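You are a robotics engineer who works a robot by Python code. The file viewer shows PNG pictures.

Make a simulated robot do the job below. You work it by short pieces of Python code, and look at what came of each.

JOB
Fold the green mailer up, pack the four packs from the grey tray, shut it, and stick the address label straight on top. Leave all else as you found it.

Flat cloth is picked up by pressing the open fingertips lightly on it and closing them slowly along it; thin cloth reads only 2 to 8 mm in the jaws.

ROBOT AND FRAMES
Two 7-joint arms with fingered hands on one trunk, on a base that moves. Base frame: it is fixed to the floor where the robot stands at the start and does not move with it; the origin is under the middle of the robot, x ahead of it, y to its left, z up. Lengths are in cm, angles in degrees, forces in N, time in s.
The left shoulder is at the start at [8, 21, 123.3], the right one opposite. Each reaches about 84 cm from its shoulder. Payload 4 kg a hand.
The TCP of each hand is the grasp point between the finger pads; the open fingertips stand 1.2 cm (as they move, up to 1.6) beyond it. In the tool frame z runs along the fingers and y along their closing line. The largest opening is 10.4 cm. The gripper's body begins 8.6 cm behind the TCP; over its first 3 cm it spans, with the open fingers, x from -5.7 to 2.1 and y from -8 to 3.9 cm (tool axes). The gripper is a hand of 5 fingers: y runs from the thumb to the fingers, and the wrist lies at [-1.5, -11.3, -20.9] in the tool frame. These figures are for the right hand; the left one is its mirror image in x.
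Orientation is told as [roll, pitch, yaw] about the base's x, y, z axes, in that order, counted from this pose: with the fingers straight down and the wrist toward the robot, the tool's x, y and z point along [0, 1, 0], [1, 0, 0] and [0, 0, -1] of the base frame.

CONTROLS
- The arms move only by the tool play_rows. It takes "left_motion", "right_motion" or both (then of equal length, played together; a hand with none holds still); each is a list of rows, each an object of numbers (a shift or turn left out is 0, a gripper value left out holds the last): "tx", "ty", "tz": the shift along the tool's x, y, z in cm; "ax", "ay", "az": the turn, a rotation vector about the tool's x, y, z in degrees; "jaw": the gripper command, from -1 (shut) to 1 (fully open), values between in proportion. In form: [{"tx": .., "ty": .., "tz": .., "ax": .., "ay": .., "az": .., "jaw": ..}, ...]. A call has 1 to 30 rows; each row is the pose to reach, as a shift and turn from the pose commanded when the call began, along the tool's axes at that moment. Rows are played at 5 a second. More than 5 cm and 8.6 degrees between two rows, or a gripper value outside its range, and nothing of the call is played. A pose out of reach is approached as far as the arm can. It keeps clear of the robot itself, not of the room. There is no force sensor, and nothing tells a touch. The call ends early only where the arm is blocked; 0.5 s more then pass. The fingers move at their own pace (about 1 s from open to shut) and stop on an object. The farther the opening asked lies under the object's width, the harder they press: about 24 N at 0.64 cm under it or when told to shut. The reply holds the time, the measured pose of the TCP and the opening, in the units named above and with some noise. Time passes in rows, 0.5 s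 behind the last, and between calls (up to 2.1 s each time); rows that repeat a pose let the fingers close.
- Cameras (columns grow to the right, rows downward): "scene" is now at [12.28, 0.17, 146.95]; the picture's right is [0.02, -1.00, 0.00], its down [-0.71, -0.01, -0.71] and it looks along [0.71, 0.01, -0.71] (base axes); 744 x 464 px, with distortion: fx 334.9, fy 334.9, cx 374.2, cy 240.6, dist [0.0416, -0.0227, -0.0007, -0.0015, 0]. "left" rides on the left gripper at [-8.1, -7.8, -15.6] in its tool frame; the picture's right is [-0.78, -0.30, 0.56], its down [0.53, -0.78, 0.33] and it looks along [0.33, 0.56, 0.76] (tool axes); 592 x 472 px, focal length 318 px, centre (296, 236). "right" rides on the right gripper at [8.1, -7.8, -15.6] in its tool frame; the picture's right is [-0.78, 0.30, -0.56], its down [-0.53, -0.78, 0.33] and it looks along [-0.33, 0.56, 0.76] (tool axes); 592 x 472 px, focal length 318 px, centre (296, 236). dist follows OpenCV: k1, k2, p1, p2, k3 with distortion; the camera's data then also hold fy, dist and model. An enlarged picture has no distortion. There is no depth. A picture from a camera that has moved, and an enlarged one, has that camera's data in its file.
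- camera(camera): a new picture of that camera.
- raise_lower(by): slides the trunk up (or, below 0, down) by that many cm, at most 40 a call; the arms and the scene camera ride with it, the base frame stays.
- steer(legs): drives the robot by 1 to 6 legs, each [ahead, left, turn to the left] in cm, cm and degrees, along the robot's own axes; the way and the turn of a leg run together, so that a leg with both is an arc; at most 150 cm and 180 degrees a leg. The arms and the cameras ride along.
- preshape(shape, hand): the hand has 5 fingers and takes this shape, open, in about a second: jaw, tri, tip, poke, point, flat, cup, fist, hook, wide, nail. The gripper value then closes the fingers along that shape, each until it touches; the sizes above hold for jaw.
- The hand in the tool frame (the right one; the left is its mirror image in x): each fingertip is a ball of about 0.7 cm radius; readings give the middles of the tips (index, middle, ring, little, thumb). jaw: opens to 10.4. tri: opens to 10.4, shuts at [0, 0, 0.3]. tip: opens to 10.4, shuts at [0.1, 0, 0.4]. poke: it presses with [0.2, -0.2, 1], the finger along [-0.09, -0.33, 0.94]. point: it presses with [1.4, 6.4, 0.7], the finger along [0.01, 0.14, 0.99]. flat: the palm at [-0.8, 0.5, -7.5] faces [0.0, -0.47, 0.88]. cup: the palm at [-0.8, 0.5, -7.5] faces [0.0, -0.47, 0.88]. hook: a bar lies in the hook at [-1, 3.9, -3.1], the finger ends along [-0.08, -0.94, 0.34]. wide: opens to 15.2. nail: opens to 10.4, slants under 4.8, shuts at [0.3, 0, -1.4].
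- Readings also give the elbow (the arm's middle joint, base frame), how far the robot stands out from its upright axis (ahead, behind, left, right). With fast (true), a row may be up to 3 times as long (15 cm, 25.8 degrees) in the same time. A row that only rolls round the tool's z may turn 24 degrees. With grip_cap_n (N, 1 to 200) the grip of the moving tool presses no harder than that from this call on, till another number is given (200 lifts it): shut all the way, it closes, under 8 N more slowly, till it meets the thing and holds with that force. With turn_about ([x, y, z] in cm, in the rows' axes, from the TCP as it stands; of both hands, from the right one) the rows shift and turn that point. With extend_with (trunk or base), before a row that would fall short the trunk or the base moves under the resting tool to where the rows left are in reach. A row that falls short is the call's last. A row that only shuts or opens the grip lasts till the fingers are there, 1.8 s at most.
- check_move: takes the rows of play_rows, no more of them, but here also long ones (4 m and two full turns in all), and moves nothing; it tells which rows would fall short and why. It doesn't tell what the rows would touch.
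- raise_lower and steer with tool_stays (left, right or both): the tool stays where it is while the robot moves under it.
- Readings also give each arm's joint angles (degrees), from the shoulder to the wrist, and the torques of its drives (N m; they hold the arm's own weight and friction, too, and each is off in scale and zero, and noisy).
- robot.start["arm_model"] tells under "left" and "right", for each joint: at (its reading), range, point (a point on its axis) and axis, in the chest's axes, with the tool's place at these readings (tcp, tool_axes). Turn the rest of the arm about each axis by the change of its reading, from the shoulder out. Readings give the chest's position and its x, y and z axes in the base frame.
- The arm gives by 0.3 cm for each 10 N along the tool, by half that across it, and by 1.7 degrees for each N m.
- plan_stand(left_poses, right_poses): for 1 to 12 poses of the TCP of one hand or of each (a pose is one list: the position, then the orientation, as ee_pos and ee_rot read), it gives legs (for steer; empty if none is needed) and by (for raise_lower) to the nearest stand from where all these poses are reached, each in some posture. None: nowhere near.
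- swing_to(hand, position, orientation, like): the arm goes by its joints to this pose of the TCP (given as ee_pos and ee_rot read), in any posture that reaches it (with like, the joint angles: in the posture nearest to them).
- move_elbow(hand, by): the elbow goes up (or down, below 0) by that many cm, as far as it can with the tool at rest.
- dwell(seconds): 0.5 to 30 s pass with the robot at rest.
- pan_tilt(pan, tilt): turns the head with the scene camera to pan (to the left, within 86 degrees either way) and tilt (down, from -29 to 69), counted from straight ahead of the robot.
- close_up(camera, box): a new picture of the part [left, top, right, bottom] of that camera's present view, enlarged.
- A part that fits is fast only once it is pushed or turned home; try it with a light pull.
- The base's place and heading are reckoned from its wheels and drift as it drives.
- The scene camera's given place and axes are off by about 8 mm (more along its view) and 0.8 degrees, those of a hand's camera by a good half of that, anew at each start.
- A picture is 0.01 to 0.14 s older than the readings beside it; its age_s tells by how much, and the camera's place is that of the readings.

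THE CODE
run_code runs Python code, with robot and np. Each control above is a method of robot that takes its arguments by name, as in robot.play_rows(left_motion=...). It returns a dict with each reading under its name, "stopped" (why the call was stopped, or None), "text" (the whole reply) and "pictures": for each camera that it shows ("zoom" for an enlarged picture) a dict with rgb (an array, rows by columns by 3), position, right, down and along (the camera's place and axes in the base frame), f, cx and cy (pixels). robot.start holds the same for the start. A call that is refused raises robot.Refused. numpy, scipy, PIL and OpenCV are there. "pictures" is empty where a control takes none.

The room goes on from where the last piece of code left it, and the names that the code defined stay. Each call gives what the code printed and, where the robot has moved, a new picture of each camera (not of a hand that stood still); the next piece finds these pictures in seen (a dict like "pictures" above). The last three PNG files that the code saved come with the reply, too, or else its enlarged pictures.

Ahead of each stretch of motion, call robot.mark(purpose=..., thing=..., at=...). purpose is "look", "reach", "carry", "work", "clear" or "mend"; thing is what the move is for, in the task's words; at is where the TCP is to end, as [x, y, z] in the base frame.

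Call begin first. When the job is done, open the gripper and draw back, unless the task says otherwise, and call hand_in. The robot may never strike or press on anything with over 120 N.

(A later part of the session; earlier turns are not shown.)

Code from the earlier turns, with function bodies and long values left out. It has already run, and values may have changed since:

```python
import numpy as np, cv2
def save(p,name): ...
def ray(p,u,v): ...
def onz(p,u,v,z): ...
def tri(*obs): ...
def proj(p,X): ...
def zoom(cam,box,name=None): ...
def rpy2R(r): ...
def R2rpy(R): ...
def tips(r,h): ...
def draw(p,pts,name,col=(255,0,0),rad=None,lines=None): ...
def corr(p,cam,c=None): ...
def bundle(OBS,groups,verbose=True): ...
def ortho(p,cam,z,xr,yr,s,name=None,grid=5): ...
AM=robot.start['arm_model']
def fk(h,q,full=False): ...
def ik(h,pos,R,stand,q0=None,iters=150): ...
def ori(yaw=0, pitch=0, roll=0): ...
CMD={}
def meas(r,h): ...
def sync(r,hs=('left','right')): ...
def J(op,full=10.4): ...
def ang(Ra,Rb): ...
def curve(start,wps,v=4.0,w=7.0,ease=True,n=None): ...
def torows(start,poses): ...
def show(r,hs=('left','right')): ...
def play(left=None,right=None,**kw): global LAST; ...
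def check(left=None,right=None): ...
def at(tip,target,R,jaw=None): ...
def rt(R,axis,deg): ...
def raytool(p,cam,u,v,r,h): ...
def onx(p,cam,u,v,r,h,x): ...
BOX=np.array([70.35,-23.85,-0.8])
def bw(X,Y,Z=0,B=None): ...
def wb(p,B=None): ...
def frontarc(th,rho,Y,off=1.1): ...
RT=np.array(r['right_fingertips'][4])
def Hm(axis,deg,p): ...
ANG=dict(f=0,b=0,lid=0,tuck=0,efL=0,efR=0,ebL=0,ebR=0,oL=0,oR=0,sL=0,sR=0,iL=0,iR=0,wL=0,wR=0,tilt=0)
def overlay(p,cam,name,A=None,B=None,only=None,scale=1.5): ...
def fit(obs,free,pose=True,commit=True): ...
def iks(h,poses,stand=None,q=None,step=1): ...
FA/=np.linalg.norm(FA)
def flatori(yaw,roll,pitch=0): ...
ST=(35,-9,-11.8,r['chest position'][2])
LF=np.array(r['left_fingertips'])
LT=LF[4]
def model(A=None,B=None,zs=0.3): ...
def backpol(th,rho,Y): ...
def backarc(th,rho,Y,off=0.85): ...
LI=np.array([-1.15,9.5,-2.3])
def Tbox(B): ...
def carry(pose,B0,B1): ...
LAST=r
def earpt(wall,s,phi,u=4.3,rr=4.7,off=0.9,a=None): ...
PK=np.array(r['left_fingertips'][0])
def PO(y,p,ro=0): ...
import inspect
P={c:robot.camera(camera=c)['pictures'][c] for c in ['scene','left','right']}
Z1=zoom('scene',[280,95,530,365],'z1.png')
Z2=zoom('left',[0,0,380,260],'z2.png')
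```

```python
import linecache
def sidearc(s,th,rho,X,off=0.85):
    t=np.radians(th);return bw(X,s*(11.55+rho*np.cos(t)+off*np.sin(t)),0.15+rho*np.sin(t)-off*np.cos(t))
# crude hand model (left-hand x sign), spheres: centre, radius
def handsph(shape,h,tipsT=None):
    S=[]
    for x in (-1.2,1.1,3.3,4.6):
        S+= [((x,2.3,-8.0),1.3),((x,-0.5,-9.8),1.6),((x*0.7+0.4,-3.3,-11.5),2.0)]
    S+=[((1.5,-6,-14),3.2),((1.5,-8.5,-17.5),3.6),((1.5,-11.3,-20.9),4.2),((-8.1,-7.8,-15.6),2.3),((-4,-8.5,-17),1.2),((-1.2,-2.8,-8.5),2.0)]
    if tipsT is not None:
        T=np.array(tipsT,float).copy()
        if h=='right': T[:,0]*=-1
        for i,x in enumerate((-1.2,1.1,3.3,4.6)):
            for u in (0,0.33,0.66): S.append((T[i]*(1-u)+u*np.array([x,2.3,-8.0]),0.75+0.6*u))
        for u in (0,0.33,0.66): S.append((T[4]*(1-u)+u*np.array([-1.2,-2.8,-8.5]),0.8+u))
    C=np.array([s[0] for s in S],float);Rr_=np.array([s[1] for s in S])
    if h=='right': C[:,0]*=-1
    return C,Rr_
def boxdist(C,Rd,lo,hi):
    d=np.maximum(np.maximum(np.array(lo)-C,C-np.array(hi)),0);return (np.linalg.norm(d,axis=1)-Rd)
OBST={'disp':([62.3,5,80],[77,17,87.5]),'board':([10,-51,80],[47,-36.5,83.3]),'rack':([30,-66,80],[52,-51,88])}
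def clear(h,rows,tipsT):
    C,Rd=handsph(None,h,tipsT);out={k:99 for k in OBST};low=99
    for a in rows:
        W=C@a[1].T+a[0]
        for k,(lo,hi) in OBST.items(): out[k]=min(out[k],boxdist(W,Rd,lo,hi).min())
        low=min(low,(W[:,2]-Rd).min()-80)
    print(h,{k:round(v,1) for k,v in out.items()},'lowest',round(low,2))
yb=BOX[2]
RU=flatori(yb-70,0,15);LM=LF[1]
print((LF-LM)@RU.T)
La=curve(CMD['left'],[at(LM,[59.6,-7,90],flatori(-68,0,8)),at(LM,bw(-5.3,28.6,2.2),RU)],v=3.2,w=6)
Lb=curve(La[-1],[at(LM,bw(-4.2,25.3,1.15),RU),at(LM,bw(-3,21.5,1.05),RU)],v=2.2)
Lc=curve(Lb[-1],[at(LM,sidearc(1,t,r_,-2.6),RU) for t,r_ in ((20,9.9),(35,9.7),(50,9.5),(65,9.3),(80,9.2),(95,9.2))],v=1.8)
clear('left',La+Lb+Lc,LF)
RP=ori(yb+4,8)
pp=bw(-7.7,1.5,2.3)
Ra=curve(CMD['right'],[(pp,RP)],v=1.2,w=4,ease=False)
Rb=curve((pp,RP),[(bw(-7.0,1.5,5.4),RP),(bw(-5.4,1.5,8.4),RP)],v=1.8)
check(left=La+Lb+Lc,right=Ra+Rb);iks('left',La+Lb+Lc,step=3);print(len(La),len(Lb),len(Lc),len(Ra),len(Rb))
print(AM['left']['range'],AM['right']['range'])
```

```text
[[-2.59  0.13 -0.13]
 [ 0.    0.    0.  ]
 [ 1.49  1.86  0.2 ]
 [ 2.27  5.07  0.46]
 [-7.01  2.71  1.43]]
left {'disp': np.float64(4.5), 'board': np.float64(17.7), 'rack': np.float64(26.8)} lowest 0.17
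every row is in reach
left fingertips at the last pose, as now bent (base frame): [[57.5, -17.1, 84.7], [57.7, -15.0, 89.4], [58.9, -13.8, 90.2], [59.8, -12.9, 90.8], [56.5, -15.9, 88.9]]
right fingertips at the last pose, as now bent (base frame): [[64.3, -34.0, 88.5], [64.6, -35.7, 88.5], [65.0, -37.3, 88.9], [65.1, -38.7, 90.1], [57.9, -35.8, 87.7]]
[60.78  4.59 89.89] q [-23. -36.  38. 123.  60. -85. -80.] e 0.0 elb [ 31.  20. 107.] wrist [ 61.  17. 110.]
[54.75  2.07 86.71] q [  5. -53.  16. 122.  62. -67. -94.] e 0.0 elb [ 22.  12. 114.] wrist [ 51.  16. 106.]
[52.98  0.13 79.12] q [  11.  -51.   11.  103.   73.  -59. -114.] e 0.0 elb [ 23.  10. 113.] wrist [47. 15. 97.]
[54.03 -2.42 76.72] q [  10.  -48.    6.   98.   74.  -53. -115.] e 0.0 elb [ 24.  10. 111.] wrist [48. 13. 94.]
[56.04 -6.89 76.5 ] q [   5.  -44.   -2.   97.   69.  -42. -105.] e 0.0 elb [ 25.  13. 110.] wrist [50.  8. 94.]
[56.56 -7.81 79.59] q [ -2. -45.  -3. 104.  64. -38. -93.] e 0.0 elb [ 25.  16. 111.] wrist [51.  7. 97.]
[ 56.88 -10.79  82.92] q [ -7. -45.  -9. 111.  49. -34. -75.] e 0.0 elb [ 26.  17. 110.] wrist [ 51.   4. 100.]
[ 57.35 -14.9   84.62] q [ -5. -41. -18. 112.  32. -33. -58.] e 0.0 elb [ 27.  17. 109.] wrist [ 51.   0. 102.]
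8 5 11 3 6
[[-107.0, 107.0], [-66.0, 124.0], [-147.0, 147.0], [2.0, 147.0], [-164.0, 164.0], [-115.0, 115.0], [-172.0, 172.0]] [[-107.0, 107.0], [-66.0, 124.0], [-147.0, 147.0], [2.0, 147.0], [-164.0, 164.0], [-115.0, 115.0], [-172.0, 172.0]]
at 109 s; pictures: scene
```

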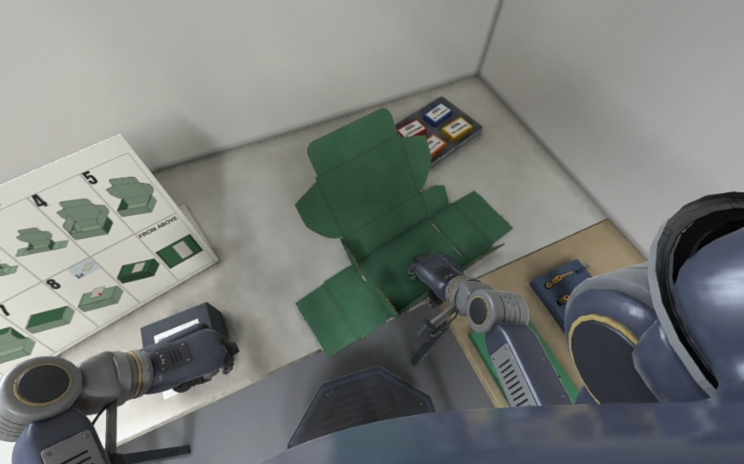

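```python
robot.mark(purpose='reach',thing='green mailer left side panel',at=list(La[-1][0]))
r=robot.preshape(shape='flat',hand='left');LAST=r;print(r['left_fingertips'],r['left_gripper_width'])
Ra2=[(a[0],a[1],None) for a in Ra]+[(pp,RP,-1)]*(len(La)-len(Ra))
r=play(left=La,right=Ra2)
print(tips(r,'left'))
if r['right_gripper_width']<1.0 and not r['stopped']:
    robot.mark(purpose='work',thing='green mailer',at=list(Rb[-1][0]))
    r=play(right=Rb)
Z1=zoom('scene',[280,95,530,365],'z1.png')
Z2=robot.camera(camera='left')['pictures']['left']
```

```text
[[-0.97, 9.31, -2.11], [1.03, 10.23, -1.76], [3.29, 9.17, -1.76], [5.6, 6.66, -2.8], [-4.32, 5.49, -4.71]] 9.61
t 112.9 stopped None chest z 130.45
  left [53.01 -0.25 77.81] [-0.1, -14.9, -63.2] err [ 0.07 -0.15  0.16] 0.3deg w 9.61 elbow [23.32, 9.1, 112.22] q [13.6, -49.1, 10.7, 99.7, 73.6, -59.7, -117.1]
  right [ 58.68 -35.47  82.24] [-0.2, -7.8, 10.3] err [-0.32  0.03 -0.06] 0.4deg w 0.0 elbow [17.18, -31.08, 109.19] q [-13.9, -41.3, 19.5, 111.0, 47.2, -35.1, -48.8]
[[55.86 -8.55 82.66]
 [58.38 -8.5  82.34]
 [59.88 -6.66 82.69]
 [60.79 -3.43 83.24]
 [51.22 -5.83 83.82]]
t 114.8 stopped None chest z 130.45
  right [ 61.06 -35.15  88.47] [-0.3, -7.8, 10.3] err [-0.22  0.09  0.07] 0.4deg w 0.0 elbow [18.74, -30.77, 107.67] q [-11.9, -37.3, 20.9, 121.6, 38.6, -48.0, -38.8]
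at 115 s; pictures: scene, right, left, z1.png
```

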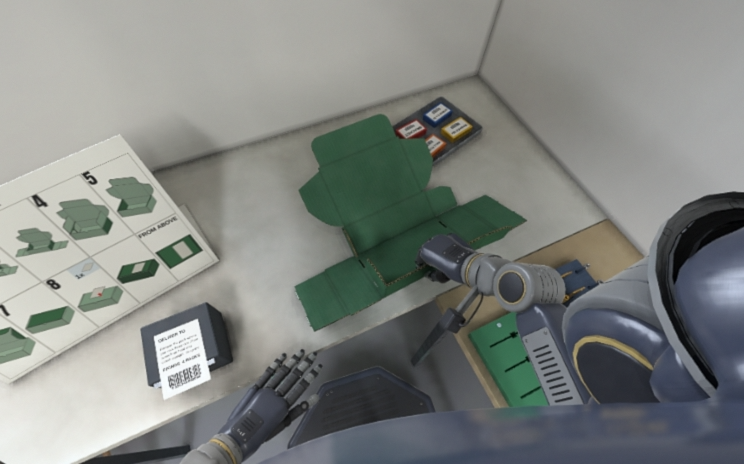

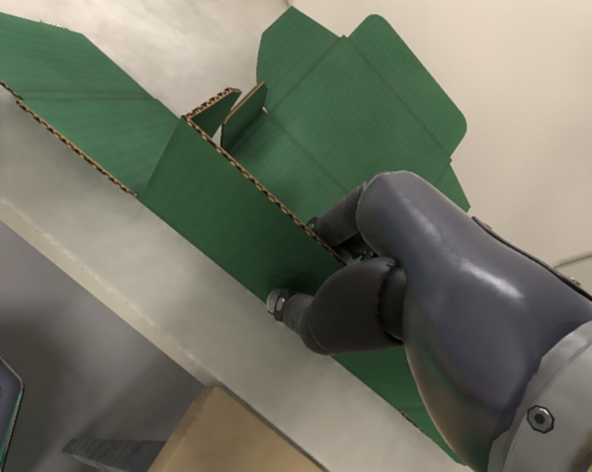

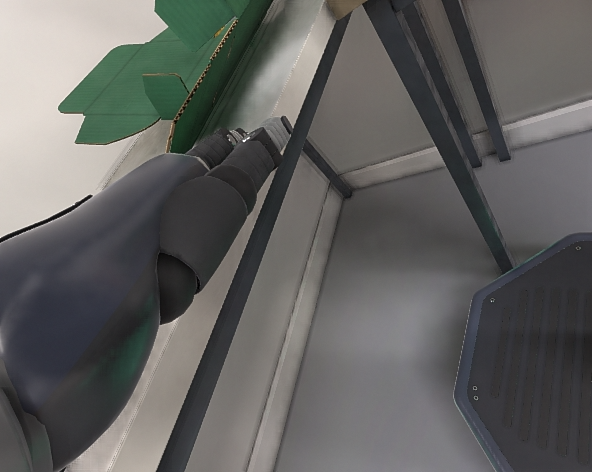

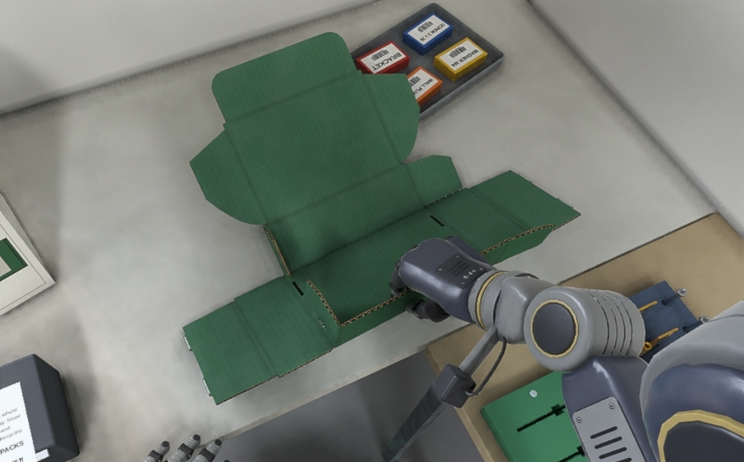

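```python
BOXflat=BOX.copy()
PR=seen['right']
ANG['tilt']=20
fit([(Z1,'scene',182,327,'iL',10),(Z1,'scene',218,405,'iL',1),(Z1,'scene',511,171,'iR',10),(Z1,'scene',581,214,'iR',1),
(Z1,'scene',190,163,'wL',4),(Z1,'scene',406,75,'wR',4),(Z1,'scene',340,325,'f',1),(Z2,'left',170,152,'iL',1),(PR,'right',183,117,'f',1),(PR,'right',293,7,'wL',4)],['f','b','tilt','dz'])
overlay(Z1,'scene','z1.png',scale=1.5);overlay(Z2,'left','z2.png');print(model()['iL'][[0,1,10,11]], model()['oL'])
```

```text
BOX [ 67.66 -36.68  -0.28] {'f': np.float64(65.2), 'b': np.float64(55.8), 'tilt': np.float64(23.6), 'dz': np.float64(-0.7)} res cm [0.23 0.63 0.47 0.71 0.17 0.08 0.55 1.73 0.29 0.07]
[[ 61.98 -17.3   85.37]
 [ 62.29 -10.56  85.25]
 [ 74.75 -10.62  79.81]
 [ 75.   -17.37  79.69]] [[ 61.62 -25.1   85.51]
 [ 61.66 -18.    85.51]
 [ 75.31 -18.07  79.55]
 [ 75.28 -25.17  79.55]]
at 115 s; pictures: z1.png, z2.png
```

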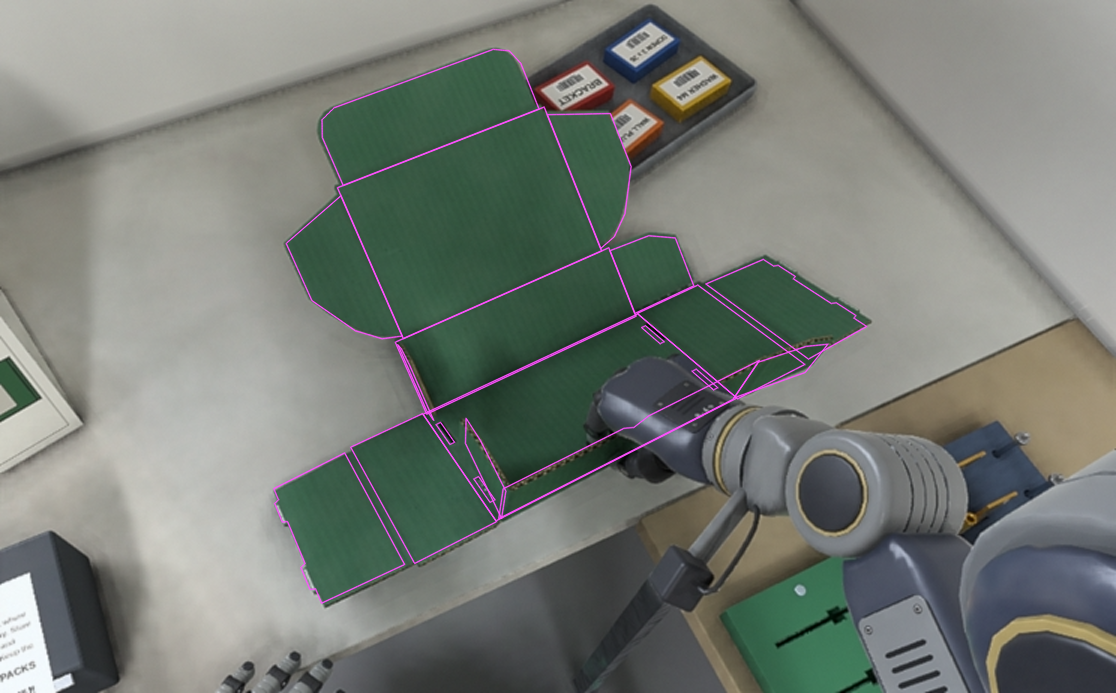

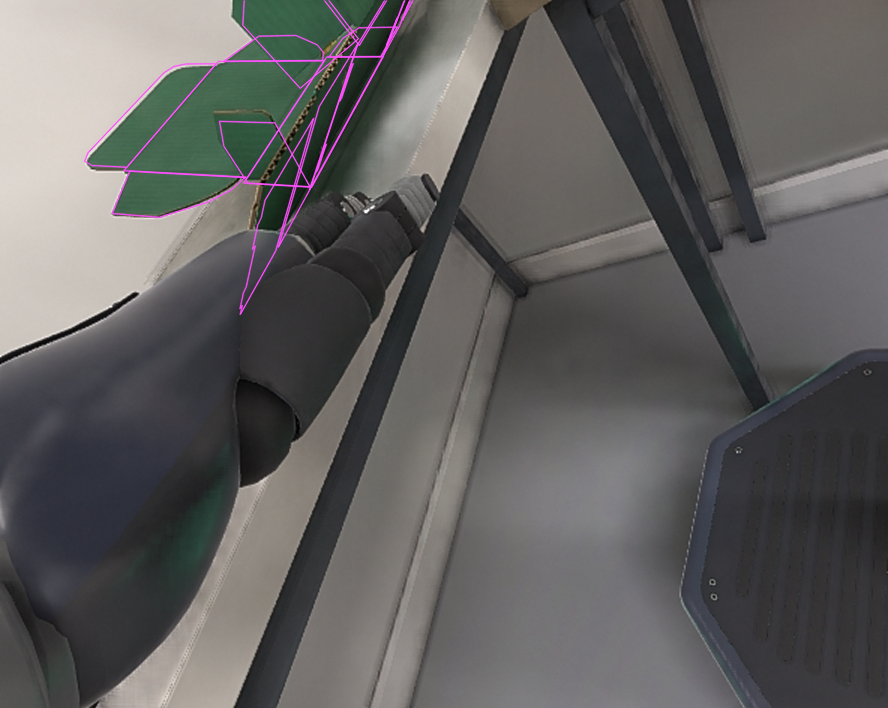

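```python
ANG['dz']=0
fit([(Z1,'scene',182,327,'iL',10),(Z1,'scene',218,405,'iL',1),(Z1,'scene',511,171,'iR',10),(Z1,'scene',581,214,'iR',1),
(Z1,'scene',190,163,'wL',4),(Z1,'scene',406,75,'wR',4),(Z1,'scene',340,325,'f',1),(Z2,'left',76,142,'wL',4),(PR,'right',183,117,'f',1),(PR,'right',293,7,'wL',4),(PR,'right',135,195,'oL',0)],['f','b','tilt','dz','rollx'])
overlay(Z1,'scene','z1.png',scale=1.5);overlay(Z2,'left','z2.png');overlay(PR,'right','z3.png');print(model()['iL'][[0,1,10,11]], model()['oL'], model()['oR'])
```

```text
BOX [ 67.22 -36.84   0.28] {'f': np.float64(64.6), 'b': np.float64(53.4), 'tilt': np.float64(24.1), 'dz': np.float64(0.0), 'rollx': np.float64(0.2)} res cm [0.2  0.18 0.04 0.1  0.07 0.12 0.05 0.21 0.04 0.14 0.09]
[[ 61.41 -17.54  86.26]
 [ 61.65 -10.79  86.17]
 [ 74.06 -10.71  80.62]
 [ 74.37 -17.45  80.46]] [[ 61.13 -25.34  86.37]
 [ 61.09 -18.24  86.4 ]
 [ 74.69 -18.15  80.32]
 [ 74.73 -25.25  80.29]] [[ 61.24 -48.44  86.27]
 [ 61.27 -55.54  86.24]
 [ 74.88 -55.45  80.16]
 [ 74.84 -48.35  80.19]]
at 115 s; pictures: z1.png, z2.png, z3.png
```

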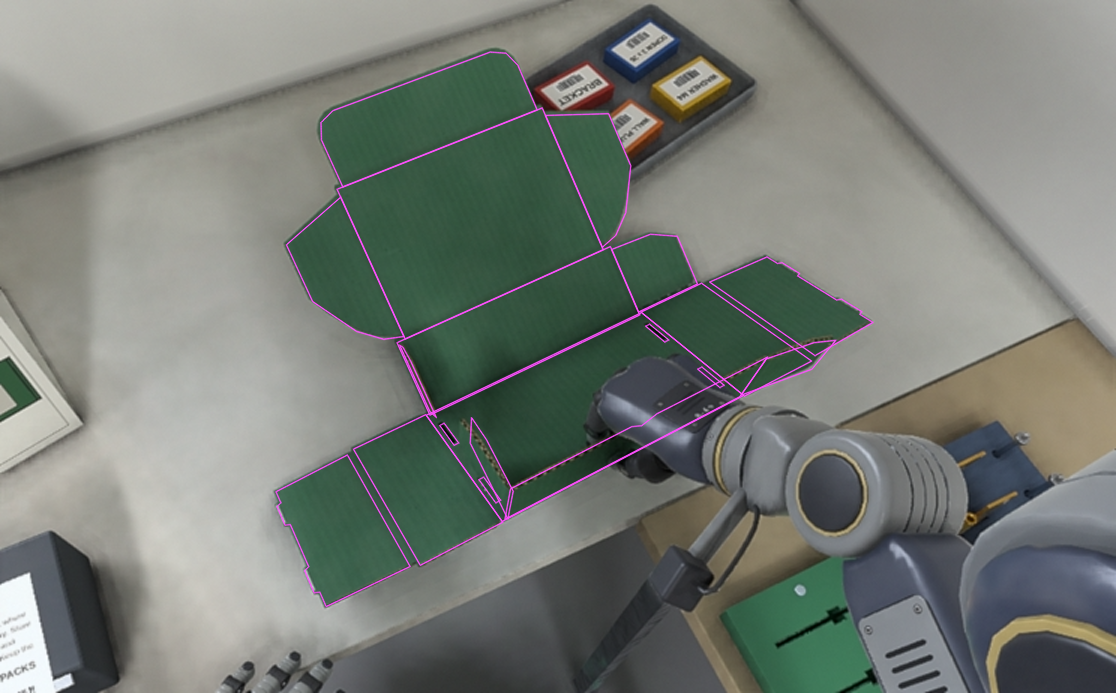

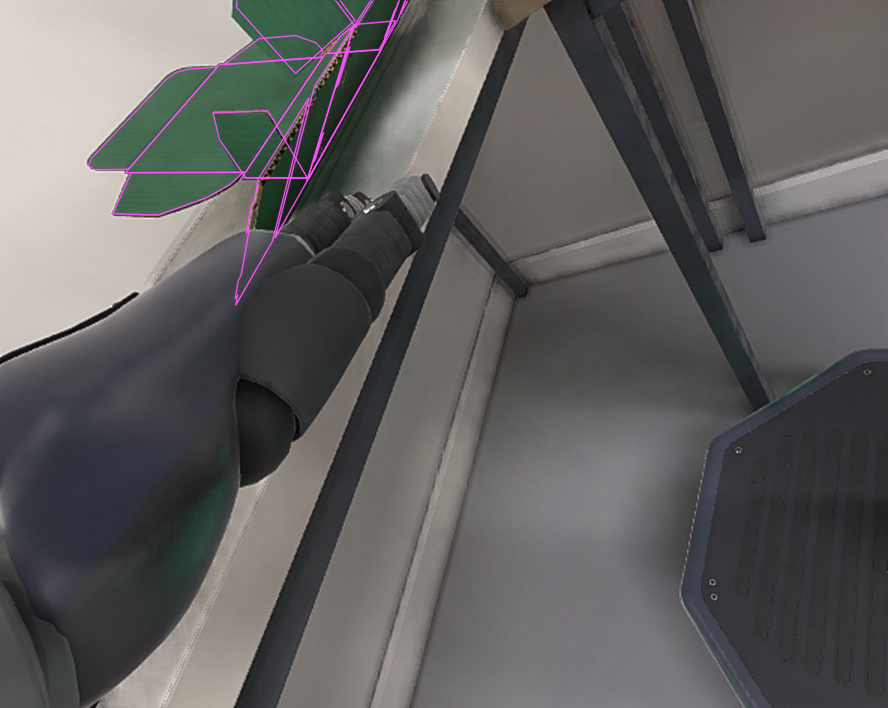

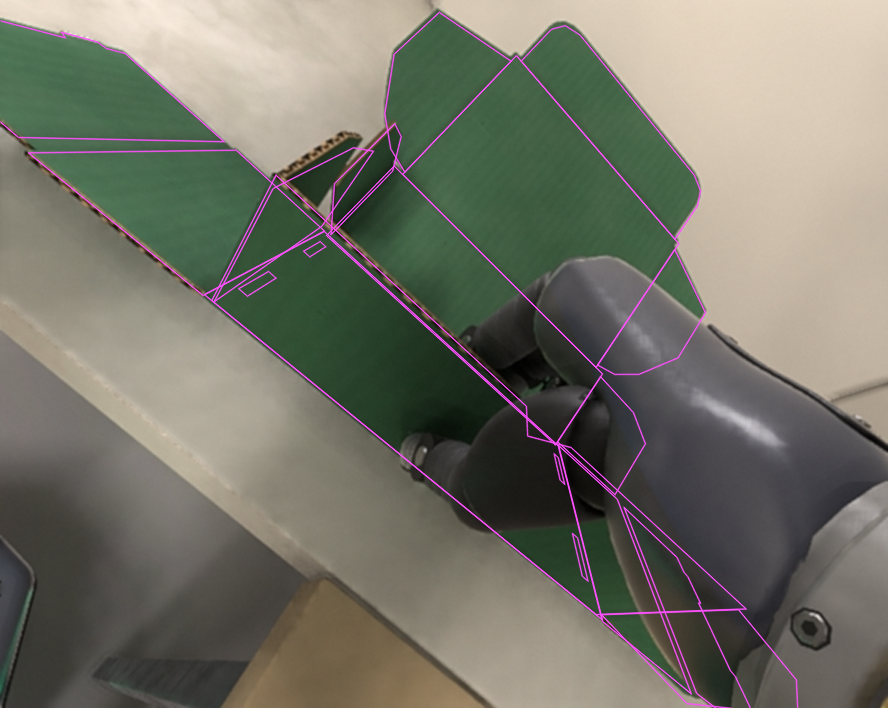

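```python
LF=np.array(LAST['left_fingertips']);LM=LF[1];yb=BOX[2]
RU=flatori(yb-68,0,15);print((LF-LM)@RU.T)
Lb=curve(CMD['left'],[at(LM,bw(-5.2,25.2,1.3),flatori(yb-66,0,15)),at(LM,bw(-3.3,21.5,1.1),RU)],v=2.3)
clear('left',Lb,LF)
robot.mark(purpose='reach',thing='green mailer left side panel',at=list(Lb[-1][0]))
r=play(left=Lb);print(tips(r,'left'))
Z2=robot.camera(camera='left')['pictures']['left'];save(Z2,'z2.png')
Z1=zoom('scene',[280,95,530,395],'z1.png')
```

```text
[[-2.51  0.15  0.32]
 [ 0.    0.    0.  ]
 [ 1.64  1.71  0.35]
 [ 2.79  4.86  0.9 ]
 [-6.93  3.22  1.47]]
left {'disp': np.float64(2.3), 'board': np.float64(24.9), 'rack': np.float64(36.2)} lowest 0.35
t 116.5 stopped None chest z 130.45
  left [59.18 -6.86 76.75] [0.1, -14.9, -67.6] err [ 0.06 -0.15  0.2 ] 0.2deg w 9.61 elbow [27.59, 9.71, 107.58] q [12.8, -36.8, -2.8, 96.2, 61.0, -53.3, -102.9]
[[ 61.38 -15.36  81.6 ]
 [ 63.89 -15.5   81.28]
 [ 65.53 -13.78  81.64]
 [ 66.68 -10.63  82.19]
 [ 56.96 -12.3   82.75]]
at 116 s; pictures: scene, left, z2.png, z1.png
```

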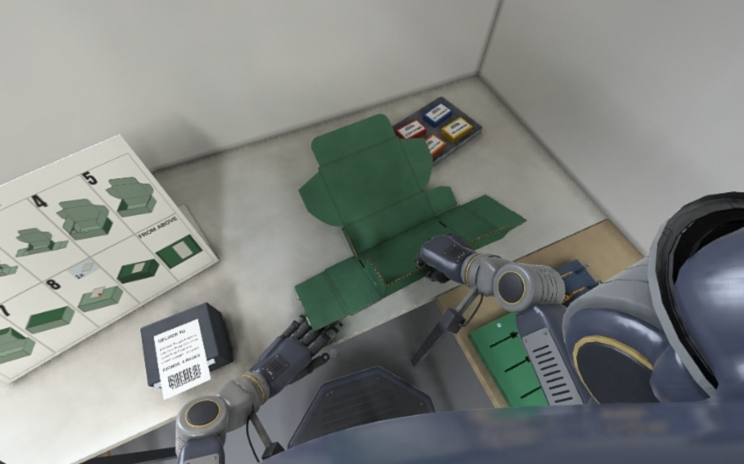

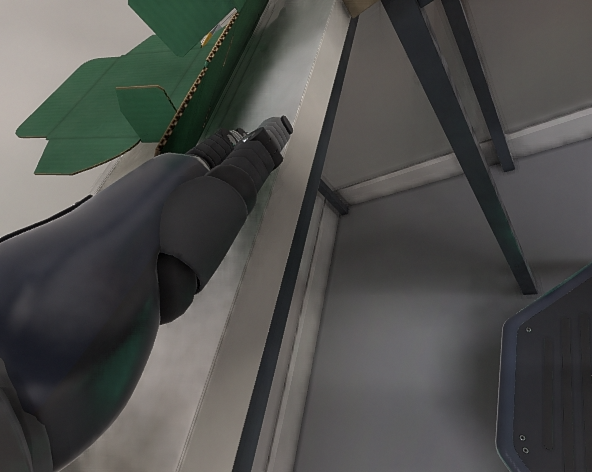

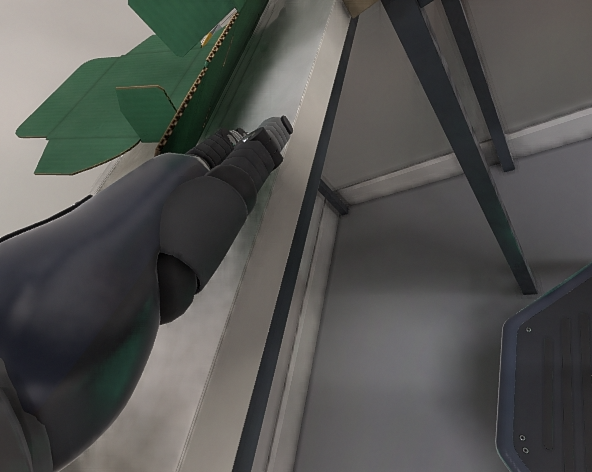

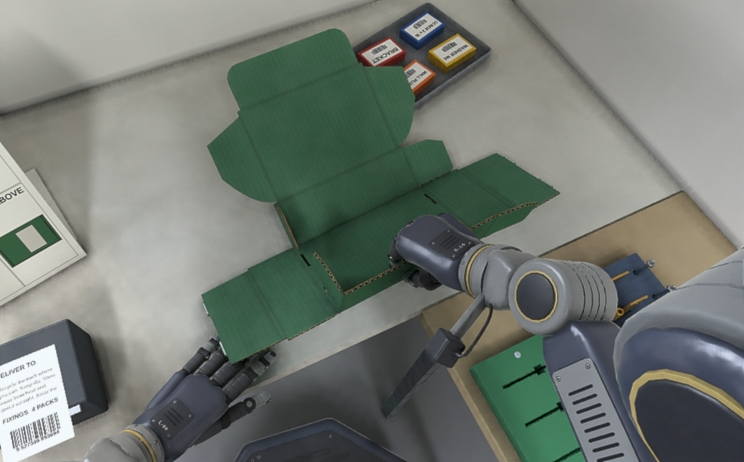

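```python
Yt=wb(CMD['right'][0])[1]
Rb=curve(CMD['right'],[(bw(-6.9,Yt,5.5),RP),(bw(-7.5,Yt,2.1),RP)],v=1.7)
Lc=curve(CMD['left'],[at(LM,sidearc(1,t,r_,-2.8),RU) for t,r_ in ((20,9.9),(35,9.7),(50,9.5),(65,9.3),(80,9.2),(95,9.2))],v=1.8)
L=[(CMD['left'][0],CMD['left'][1],None)]*(len(Rb)-1)+Lc
robot.mark(purpose='work',thing='green mailer left side panel',at=list(L[-1][0]))
r=play(left=L,right=Rb);print(tips(r,'left'))
ANG.update(tilt=0,rollx=0,dz=0,f=85,oL=92,efL=90,ebL=90)
Z1=zoom('scene',[280,95,530,395],'z1.png');overlay(Z1,'scene','z2.png')
```

```text
t 120.1 stopped None chest z 130.31
  left [ 59.75 -16.73  84.96] [0.0, -15.0, -67.4] err [ 0.08 -0.11  0.12] 0.3deg w 0.0 elbow [26.86, 8.55, 108.35] q [18.7, -38.9, -27.9, 110.2, 33.8, -47.7, -73.9]
  right [ 59.54 -35.33  82.43] [-0.4, -8.1, 10.2] err [-0.17 -0.08  0.33] 0.6deg w 0.0 elbow [17.7, -31.38, 108.3] q [-14.0, -39.9, 19.1, 110.8, 45.5, -35.4, -47.4]
[[ 61.95 -25.06  89.53]
 [ 64.49 -25.34  89.51]
 [ 66.11 -23.48  89.75]
 [ 67.26 -20.47  90.41]
 [ 57.66 -22.29  90.94]]
at 120 s; pictures: scene, right, left, z1.png, z2.png
```

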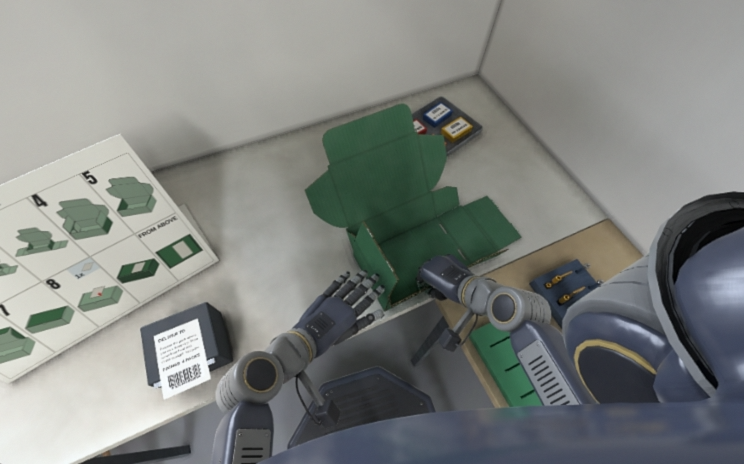

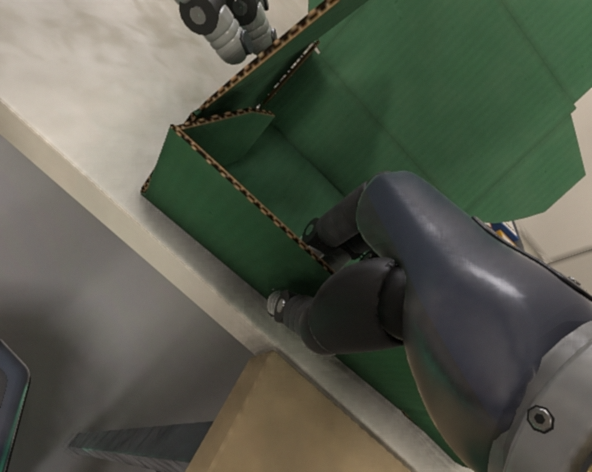

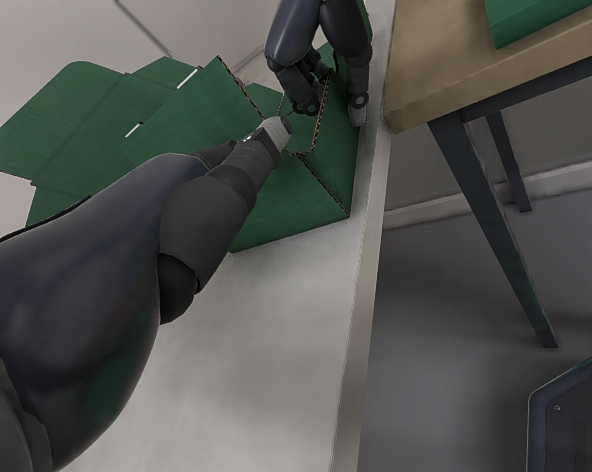

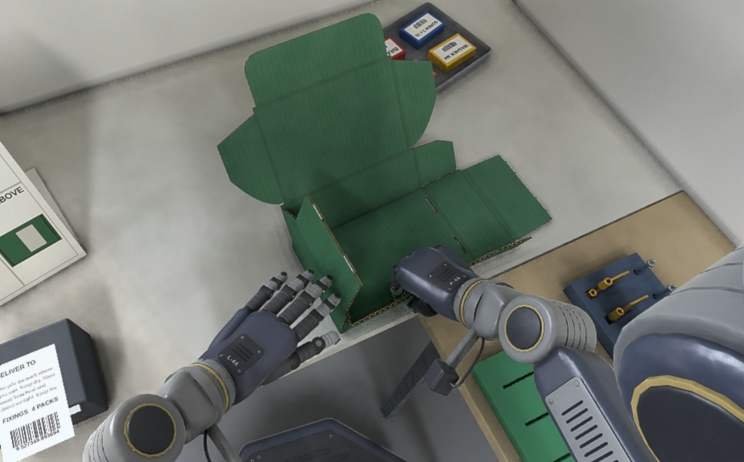

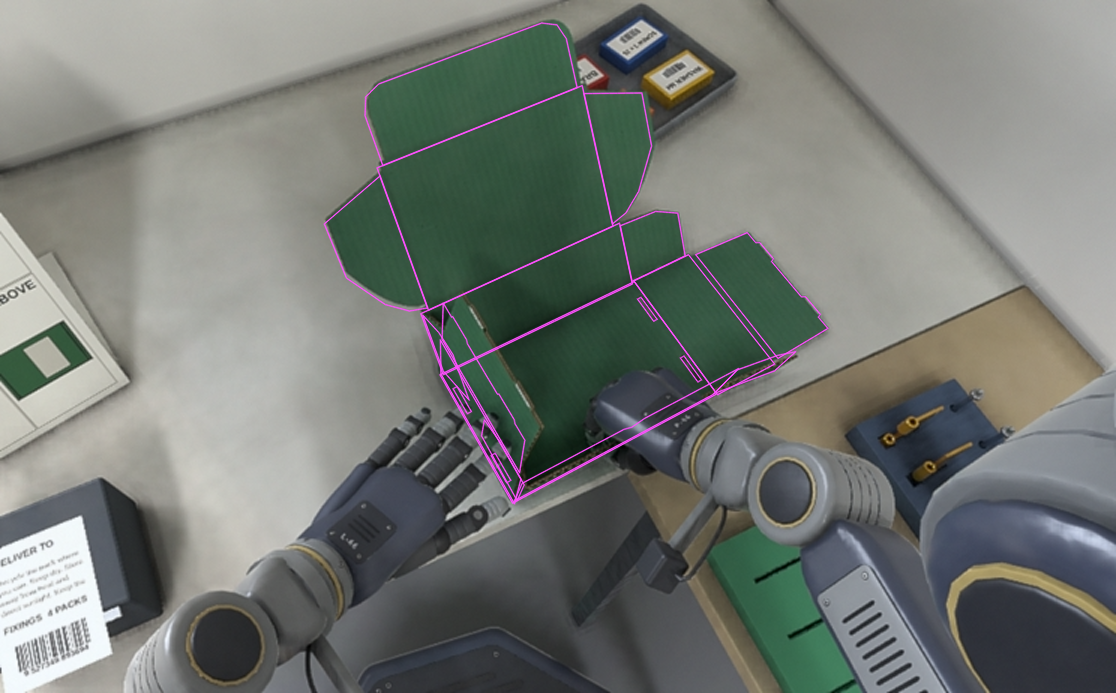

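```python
PS=seen['scene']
ortho(PS,'scene',82,(30,80),(-75,-25),14,'o.png')
Zr=zoom('scene',[450,220,620,400],'z1.png')
def ikerr(h,poses,stand=None,q=None):
    q=LAST[h+'_joint angles'] if q is None else q;out=[]
    rg=np.array(AM[h]['range'])
    for a in poses:
        q,e,el=ik(h,a[0],a[1],stand or ST,q,60);m=np.minimum(q-rg[:,0],rg[:,1]-q);out.append((round(e,1),int(m.min()),int(m.argmin())+1))
    return out
PKR=PK*[-1,1,1];RFt=LF*[-1,1,1];B_save=BOX.copy()
for B in ([66.5,-27,-3],[66.5,-23,-5],[66,-19,-8]):
    BOX[:]=B;yb=B[2];print(B)
    print(' back ear',ikerr('right',[at(PKR,earpt('b',-1,p,4.4,5,a=55),PO(yb+72,24,-14)) for p in (-12,45,90,135,176)]))
    print(' front ear',ikerr('right',[at(PKR,earpt('f',-1,p,4.4,5,a=75),PO(yb+98,24,0)) for p in (-12,45,90,135,176)]))
    for yw,pt in ((68,15),(55,10)):
        print(' side',yw,ikerr('right',[at(RFt[1],p,flatori(yb+yw,0,pt)) for p in (bw(-5.3,-28.6,2.2),bw(-3,-21.5,1.1),sidearc(-1,50,9.5,-2.8),sidearc(-1,95,9.2,-2.8))]))
    print(' ear pinch',ikerr('right',[(bw(5,-11.25,6),ori(yb+90,0)),(bw(2,-11.25,4),PO(yb+90,0,-30)),(bw(2,-11.25,4),PO(yb+90,0,30))]))
    print(' roll R',ikerr('right',[(bw(0,y_,z_),ori(yb+95,p_)) for y_,z_,p_ in ((-26,8,20),(-16,12,20),(-9,8,25),(-11,3,0))]))
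BOX[:]=B_save
```

```text
[66.5, -27, -3]
 back ear [(np.float64(6.0), 1, 1), (np.float64(0.0), 8, 1), (np.float64(0.0), 17, 1), (np.float64(0.0), 17, 1), (np.float64(0.0), 9, 1)]
 front ear [(np.float64(0.0), 14, 6), (np.float64(0.0), 6, 1), (np.float64(0.0), 2, 1), (np.float64(0.0), 6, 1), (np.float64(0.0), 15, 1)]
 side 68 [(np.float64(5.8), 1, 1), (np.float64(0.0), 9, 1), (np.float64(0.0), 20, 2), (np.float64(0.0), 24, 2)]
 side 55 [(np.float64(0.0), 17, 2), (np.float64(0.0), 24, 2), (np.float64(0.0), 24, 2), (np.float64(0.0), 27, 2)]
 ear pinch [(np.float64(1.0), 1, 6), (np.float64(0.0), 21, 6), (np.float64(5.5), 1, 6)]
 roll R [(np.float64(8.6), 1, 1), (np.float64(0.5), 1, 1), (np.float64(1.9), 1, 1), (np.float64(0.0), 1, 1)]
[66.5, -23, -5]
 back ear [(np.float64(0.3), 1, 1), (np.float64(0.0), 16, 1), (np.float64(0.0), 26, 1), (np.float64(0.0), 28, 1), (np.float64(0.0), 16, 1)]
 front ear [(np.float64(0.0), 18, 6), (np.float64(0.0), 12, 1), (np.float64(0.0), 8, 1), (np.float64(0.0), 11, 1), (np.float64(0.0), 22, 1)]
 side 68 [(np.float64(0.0), 14, 1), (np.float64(0.0), 22, 1), (np.float64(0.0), 24, 2), (np.float64(0.0), 28, 2)]
 side 55 [(np.float64(0.0), 22, 2), (np.float64(0.0), 29, 2), (np.float64(0.0), 28, 2), (np.float64(0.0), 29, 2)]
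 ear pinch [(np.float64(0.0), 2, 6), (np.float64(0.0), 38, 6), (np.float64(4.5), 1, 6)]
 roll R [(np.float64(1.9), 1, 1), (np.float64(0.0), 4, 1), (np.float64(0.0), 2, 1), (np.float64(0.0), 3, 1)]
[66, -19, -8]
 back ear [(np.float64(0.0), 11, 1), (np.float64(0.0), 31, 1), (np.float64(0.0), 43, 6), (np.float64(0.0), 47, 6), (np.float64(0.0), 46, 6)]
 front ear [(np.float64(0.0), 23, 6), (np.float64(0.0), 22, 6), (np.float64(0.0), 18, 1), (np.float64(0.0), 22, 1), (np.float64(0.0), 28, 6)]
 side 68 [(np.float64(0.0), 22, 2), (np.float64(0.0), 29, 2), (np.float64(0.0), 28, 2), (np.float64(0.0), 29, 2)]
 side 55 [(np.float64(0.0), 25, 2), (np.float64(0.0), 31, 2), (np.float64(0.0), 29, 2), (np.float64(0.0), 27, 2)]
 ear pinch [(np.float64(0.0), 6, 6), (np.float64(0.0), 40, 2), (np.float64(5.0), 1, 6)]
 roll R [(np.float64(0.0), 8, 1), (np.float64(0.0), 11, 1), (np.float64(0.0), 10, 1), (np.float64(0.0), 10, 1)]
at 120 s; pictures: o.png, z1.png
```

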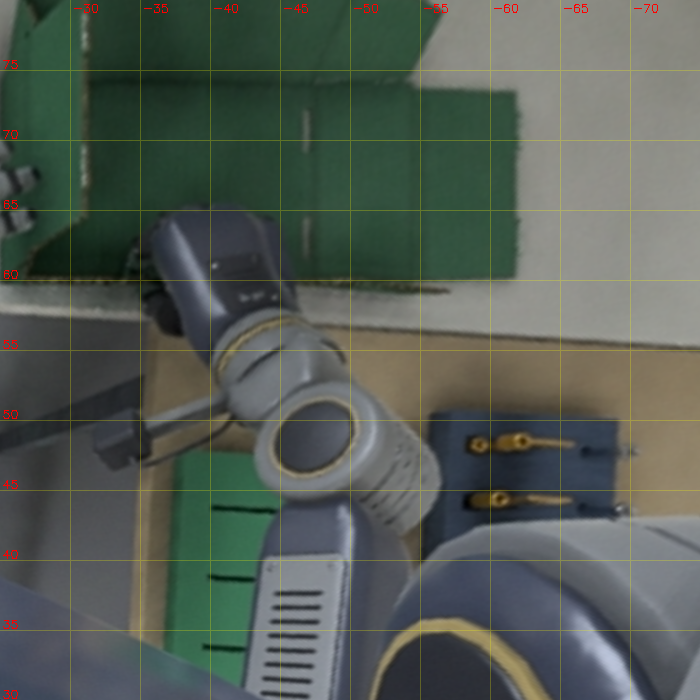

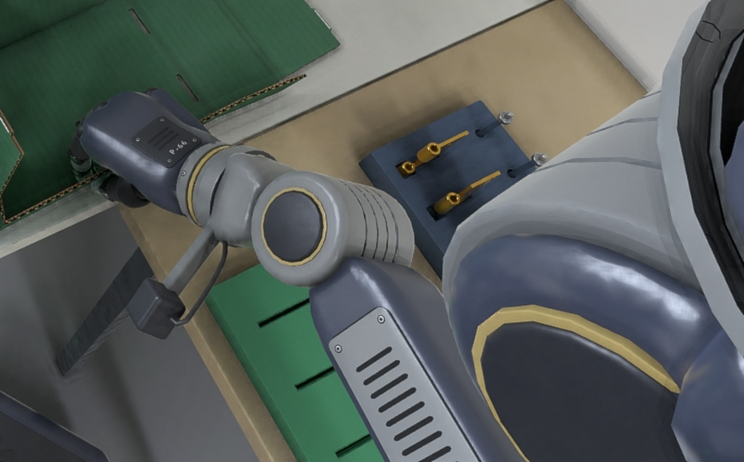

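```python
from scipy.optimize import brentq
MCPX=(-1.2,1.1,3.3,4.7);FL=((4.3,2.7,2.3),(4.7,3.0,2.3),(4.3,2.8,2.3),(3.4,2.1,2.1))
def finger(tip,i):
    M=np.array([MCPX[i],2.3 if i<3 else 1.9,-7.9 if i<3 else -8.2]);l=FL[i];d=tip-M;D=min(np.linalg.norm(d),sum(l)-1e-3)
    def pts(b):
        a=np.array([0,b,1.75*b]);return np.cumsum(np.c_[np.cos(a),np.sin(a)]*np.array(l)[:,None],0)
    try: b=brentq(lambda b:np.linalg.norm(pts(b)[-1])-D,0,2.0)
    except Exception: b=2.0
    Q=pts(b);e1=d/np.linalg.norm(d);e2=np.cross([1,0,0],e1);e2/=np.linalg.norm(e2)  # curl side
    a0=np.arctan2(Q[-1,1],Q[-1,0]);c,s=np.cos(-a0),np.sin(-a0);Q=Q@np.array([[c,s],[-s,c]])
    return [M]+[M+q[0]*e1+q[1]*e2 for q in Q]
def handsph(shape,h,tipsT):
    S=[];N=[]
    for x in (-1.2,1.1,3.3,4.4): S+=[((x,-0.3,-9.6),1.5),((x*0.7+0.4,-3.3,-11.5),2.0)];N+=['palm']*2
    S+=[((1.5,-6,-14),3.2),((1.5,-8.5,-17.5),3.6),((1.5,-11.3,-20.9),4.2),((-8.1,-7.8,-15.6),2.3),((-4,-8.5,-17),1.2)];N+=['wr']*3+['cam']*2
    T=np.array(tipsT,float).copy()
    if h=='right': T[:,0]*=-1
    for i in range(4):
        Jn=finger(T[i],i);rr=(1.3,1.05,0.85,0.7)
        for k in range(3):
            for u in (0,0.5): S.append((Jn[k]*(1-u)+Jn[k+1]*u,rr[k]*(1-u)+rr[k+1]*u));N.append('f%d.%d'%(i,k))
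        S.append((T[i],0.7));N.append('tip%d'%i)
    Cb=np.array([-0.6,-3.2,-9.0]);Ln=np.linalg.norm(T[4]-Cb);bul=np.sqrt(max(0.3,(10.0**2-Ln**2)))*0.33
    for u in (0,0.15,0.3,0.5,0.75,1.0): S.append((T[4]*(1-u)+u*Cb+np.array([0,-1,0])*bul*np.sin(np.pi*u),0.72+1.25*u));N.append('th%.1f'%u)
    C=np.array([s[0] for s in S],float);Rd=np.array([s[1] for s in S])
    if h=='right': C[:,0]*=-1
    handsph.names=N
    return C,Rd
def polydist(W,Pp):
    n=np.cross(Pp[1]-Pp[0],Pp[-1]-Pp[0]);n/=np.linalg.norm(n);e1=(Pp[1]-Pp[0])/np.linalg.norm(Pp[1]-Pp[0]);e2=np.cross(n,e1)
    Q=((Pp-Pp[0])@np.c_[e1,e2]).astype(np.float32);w=(W-Pp[0])@np.c_[e1,e2,n]
    ins=np.array([cv2.pointPolygonTest(Q,(float(a),float(b)),True) for a,b,_ in w])
    return np.hypot(np.maximum(-ins,0),w[:,2])-0.15
def pclear(h,row,tipsT,A=None,B=None,lim=0.6,skip=('slot',)):
    C,Rd=handsph(None,h,tipsT);W=C@row[1].T+row[0];out=[]
    for k,Pp in model(A,B,zs=0.15).items():
        if any(k.startswith(s) for s in skip): continue
        d=polydist(W,Pp)-Rd;j=d.argmin()
        if d[j]<lim: out.append('%s:%s %.1f'%(k,handsph.names[j],d[j]))
    return out
def jawtips(op,h):
    a=op/2+0.72;T=np.array([[0.6,a,0.4],[-1.08,a,0.4],[-2.8,a+0.08,0.0],[-4.25,a*0.92+0.35,-1.2-0.06*op*(op>6)],[0,-a-0.08,0.3]])
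    if h=='left': T[:,0]*=-1
    return T
POKEL=np.array([[-0.28,0.09,0.28],[0.92,-0.44,-4.75],[2.49,-0.75,-5.64],[3.69,-0.91,-6.2],[-0.62,-0.31,-4.07]]);POKER=POKEL*[-1,1,1]
OBST={'disp':([62.3,5,80],[77,17,87.5]),'board':([10,-53,80],[47.8,-36.5,83.3]),'rack':([30,-70,80],[51,-55,89.5])}
print(np.round(finger(POKEL[0],0),1), np.round(finger(LF[1],1),1))
def hh(rowL,tL,rowR,tR):
    a,ra=handsph(None,'left',tL);nl=handsph.names;b,rb=handsph(None,'right',tR)
    D=np.linalg.norm((a@rowL[1].T+rowL[0])[:,None]-(b@rowR[1].T+rowR[0])[None],axis=2)-ra[:,None]-rb[None];i,j=np.unravel_index(D.argmin(),D.shape);return round(D.min(),1),nl[i],nl[j]
B0=BOX.copy();B1=np.array([67.0,-20.0,-7.0])
L=[at(LM,sidearc(1,t,9.3,-2.8),RU) for t in (88,76,63,50)]
L+=curve(L[-1],[at(LM,bw(-4.5,22.8,7.2),RU),at(LM,bw(-6,27.5,11),flatori(-62,0,13)),at(LM,[58.5,-1.0,97.5],flatori(-55,0,10))],v=3,ease=False)
pR=(CMD['right'][0]+[0,0,0.3],CMD['right'][1]);e1=carry(pR,B0,B1);loc=wb(pR[0],B0)
n0=8;Rr=[CMD['right']]*n0;Bs=[B0]*n0
for s in (0.04,0.13,0.27,0.43,0.59,0.74,0.87,0.96,1.0):
    yaw=B0[2]+s*(B1[2]-B0[2]);pp=pR[0]+s*(e1[0]-pR[0]);c=pp-bw(loc[0],loc[1],0,[0,0,yaw]);Bs.append([c[0],c[1],yaw]);Rr.append(carry(pR,B0,Bs[-1]))
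L+=[L[-1]]*(len(Rr)-len(L))
A=dict(oL=48,sL=3,iL=3,efL=85,ebL=83)
for i in range(3,len(L)): print(i,pclear('left',L[i],LF,A,Bs[i],1.5),hh(L[i],LF,Rr[i],jawtips(0.3,'right')))
print('as jaw',pclear('left',L[-1],jawtips(10.4,'left'),A,B1,3),hh(L[-1],jawtips(10.4,'left'),Rr[-1],jawtips(0.3,'right')));clear('left',L,LF);clear('left',L[-1:],jawtips(10.4,'left'))
check(left=L,right=Rr);iks('left',L[-1:]);iks('right',Rr[-1:])
```

```text
[[-1.2  2.3 -7.9]
 [-0.8  2.9 -3.7]
 [-0.5  1.8 -1.2]
 [-0.3  0.1  0.3]] [[ 1.1  2.3 -7.9]
 [ 1.1  6.1 -5.2]
 [ 1.1  8.6 -3.4]
 [ 1.1 10.4 -2. ]]
3 ['oL:tip1 1.4', 'iL:tip0 -0.2'] (np.float64(13.5), 'tip0', 'f0.0')
4 [] (np.float64(16.2), 'tip1', 'f0.0')
5 [] (np.float64(18.3), 'tip0', 'cam')
6 [] (np.float64(18.9), 'tip0', 'cam')
7 [] (np.float64(19.6), 'tip0', 'cam')
8 [] (np.float64(20.1), 'tip0', 'cam')
9 [] (np.float64(19.8), 'tip0', 'cam')
10 [] (np.float64(18.9), 'tip0', 'cam')
11 [] (np.float64(17.7), 'tip0', 'cam')
12 [] (np.float64(14.8), 'tip0', 'cam')
13 [] (np.float64(12.2), 'tip0', 'cam')
14 [] (np.float64(9.9), 'tip0', 'cam')
15 [] (np.float64(8.5), 'tip0', 'cam')
16 [] (np.float64(7.8), 'tip0', 'cam')
as jaw [] (np.float64(9.7), 'f0.2', 'cam')
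left {'disp': np.float64(5.4), 'board': np.float64(19.1), 'rack': np.float64(32.2)} lowest 6.03
left {'disp': np.float64(8.2), 'board': np.float64(39.5), 'rack': np.float64(56.1)} lowest 11.77
left hand would fall short: row 12, 13, 14, 15, 16, 17 (row 12: the arm would meet the robot's body; short by 2.0 cm and 1.0 degrees; the last pose is in reach with the trunk moved by 5.0 cm; with extend_with the robot looks for a place from which the rows are in reach)
left fingertips at the last pose, as now bent (base frame): [[56.0, -1.3, 97.8], [58.5, -1.1, 97.7], [59.8, 1.0, 98.0], [60.2, 4.2, 98.8], [51.2, 0.3, 99.6]]
right fingertips at the last pose, as now bent (base frame): [[60.4, -16.8, 82.1], [60.2, -18.5, 82.2], [60.0, -20.2, 82.4], [60.0, -21.6, 83.7], [59.1, -17.5, 82.0]]
[51.81  6.69 93.82] q [  34.  -58.   32.  133.   73.  -91. -105.] e 0.0 elb [ 23.  -1. 116.] wrist [ 45.  20. 112.]
[ 59.75 -17.47  82.4 ] q [ 24. -52. -31. 109. -15. -20. -16.] e 0.0 elb [ 18. -18. 113.] wrist [ 46. -20. 102.]
at 120 s; pictures: scene
```

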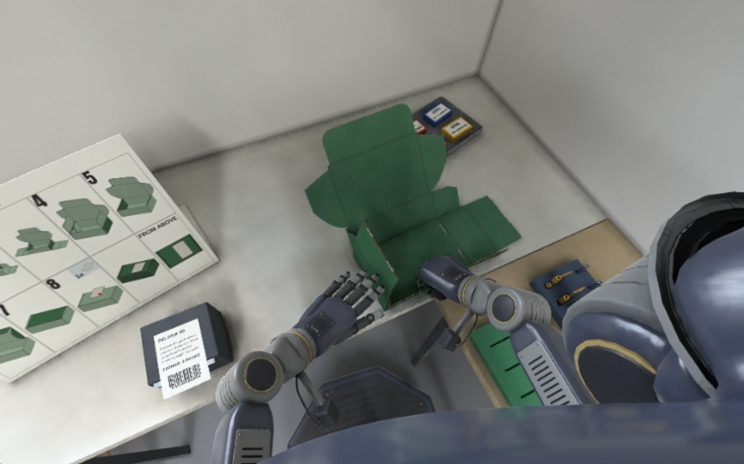

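```python
def plan_shift(B0,B1,pR,ss=(0.04,0.13,0.27,0.43,0.59,0.74,0.87,0.96,1.0)):
    e1=carry(pR,B0,B1);loc=wb(pR[0],B0);Rr=[];Bs=[]
    for s in ss:
        yaw=B0[2]+s*(B1[2]-B0[2]);pp=pR[0]+s*(e1[0]-pR[0]);c=pp-bw(loc[0],loc[1],0,[0,0,yaw]);Bs.append([c[0],c[1],yaw]);Rr.append(carry(pR,B0,Bs[-1]))
    return Rr,Bs
B1=np.array([68.5,-20.0,-7.0])
L=[at(LM,sidearc(1,t,9.3,-2.8),RU) for t in (88,76,63,50)]
L+=curve(L[-1],[at(LM,bw(-4,22.8,7.2),RU),at(LM,bw(-4,27.5,11.5),flatori(-64,0,15)),at(LM,[66,-4.0,99.5],flatori(-55,0,17))],v=3,ease=False)
Rs,Bs=plan_shift(B0,B1,pR);Rr=[CMD['right']]*8+Rs;Bs=[B0]*8+Bs
L+=[L[-1]]*(len(Rr)-len(L))
for i in range(3,len(L),2): print(i,pclear('left',L[i],LF,A,Bs[i],2.5),hh(L[i],LF,Rr[i],jawtips(0.3,'right')))
print('as jaw',L[-1][0],pclear('left',L[-1],jawtips(10.4,'left'),A,B1,4),hh(L[-1],jawtips(10.4,'left'),Rr[-1],jawtips(0.3,'right')));clear('left',L,LF);clear('left',L[-1:],jawtips(10.4,'left'))
check(left=L,right=Rr)
RPL=ori(B1[2]-10,5)
L2=curve(L[-1],[(bw(-7.5,6,14,B1),ori(-35,12)),(bw(-7.8,-1.5,9.5,B1),RPL),(bw(-7.7,-1.5,2.2,B1),RPL)])
R2=curve(Rr[-1],[(bw(-7.5,-2,10,B1),ori(10,10)),(bw(-3,-20,13,B1),ori(45,20))])
check(left=L[::2]+[L[-1]]*4+L2,right=Rr[::2]+[Rr[-1]]+R2);iks('left',L2[-3:])
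```

```text
3 ['oL:tip1 1.4', 'iL:tip0 -0.2'] (np.float64(13.5), 'tip0', 'f0.0')
5 [] (np.float64(18.7), 'tip1', 'f0.0')
7 [] (np.float64(20.8), 'tip0', 'cam')
9 [] (np.float64(21.7), 'th0.0', 'cam')
11 [] (np.float64(17.9), 'th0.0', 'cam')
13 [] (np.float64(12.5), 'th0.0', 'cam')
15 [] (np.float64(9.0), 'th0.0', 'cam')
as jaw [59.61  3.26 94.62] ['iL:tip2 4.0'] (np.float64(10.9), 'f0.2', 'cam')
left {'disp': np.float64(5.0), 'board': np.float64(19.1), 'rack': np.float64(32.2)} lowest 6.03
left {'disp': np.float64(7.1), 'board': np.float64(39.0), 'rack': np.float64(54.1)} lowest 11.86
every row is in reach
left fingertips at the last pose, as now bent (base frame): [[63.5, -4.3, 99.6], [66.0, -4.1, 99.7], [67.3, -2.0, 99.9], [67.6, 1.3, 100.4], [58.6, -2.6, 100.9]]
right fingertips at the last pose, as now bent (base frame): [[61.9, -16.8, 82.1], [61.7, -18.5, 82.2], [61.5, -20.2, 82.4], [61.5, -21.6, 83.6], [60.6, -17.5, 82.0]]
left hand would fall short: row 19 (row 19: the arm would meet the robot's body; short by 2.6 cm and 4.0 degrees; another posture of the arm reaches the last pose; with extend_with the robot looks for a place from which the rows are in reach)
left fingertips at the last pose, as now bent (base frame): [[69.2, -24.4, 85.4], [71.0, -22.7, 85.2], [70.7, -20.3, 85.6], [69.2, -17.5, 86.6], [64.6, -26.1, 87.5]]
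right fingertips at the last pose, as now bent (base frame): [[63.1, -38.5, 92.9], [64.1, -39.8, 93.0], [65.0, -41.3, 93.2], [65.8, -42.5, 94.3], [62.6, -39.8, 92.6]]
[ 60.58 -20.55  86.82] q [ 55. -65. -47. 104. -63. -12.   3.] e 12.7 elb [ 26.  -8. 119.] wrist [ 49. -15. 107.]
[ 60.63 -20.55  83.83] q [ 28. -40. -63.  97. -64. -45.  45.] e 0.0 elb [ 28.   6. 108.] wrist [ 49. -15. 104.]
[ 60.67 -20.55  82.2 ] q [ 21. -29. -65.  94. -60. -52.  54.] e 0.0 elb [ 32.   9. 105.] wrist [ 49. -15. 102.]
at 120 s; pictures: scene
```

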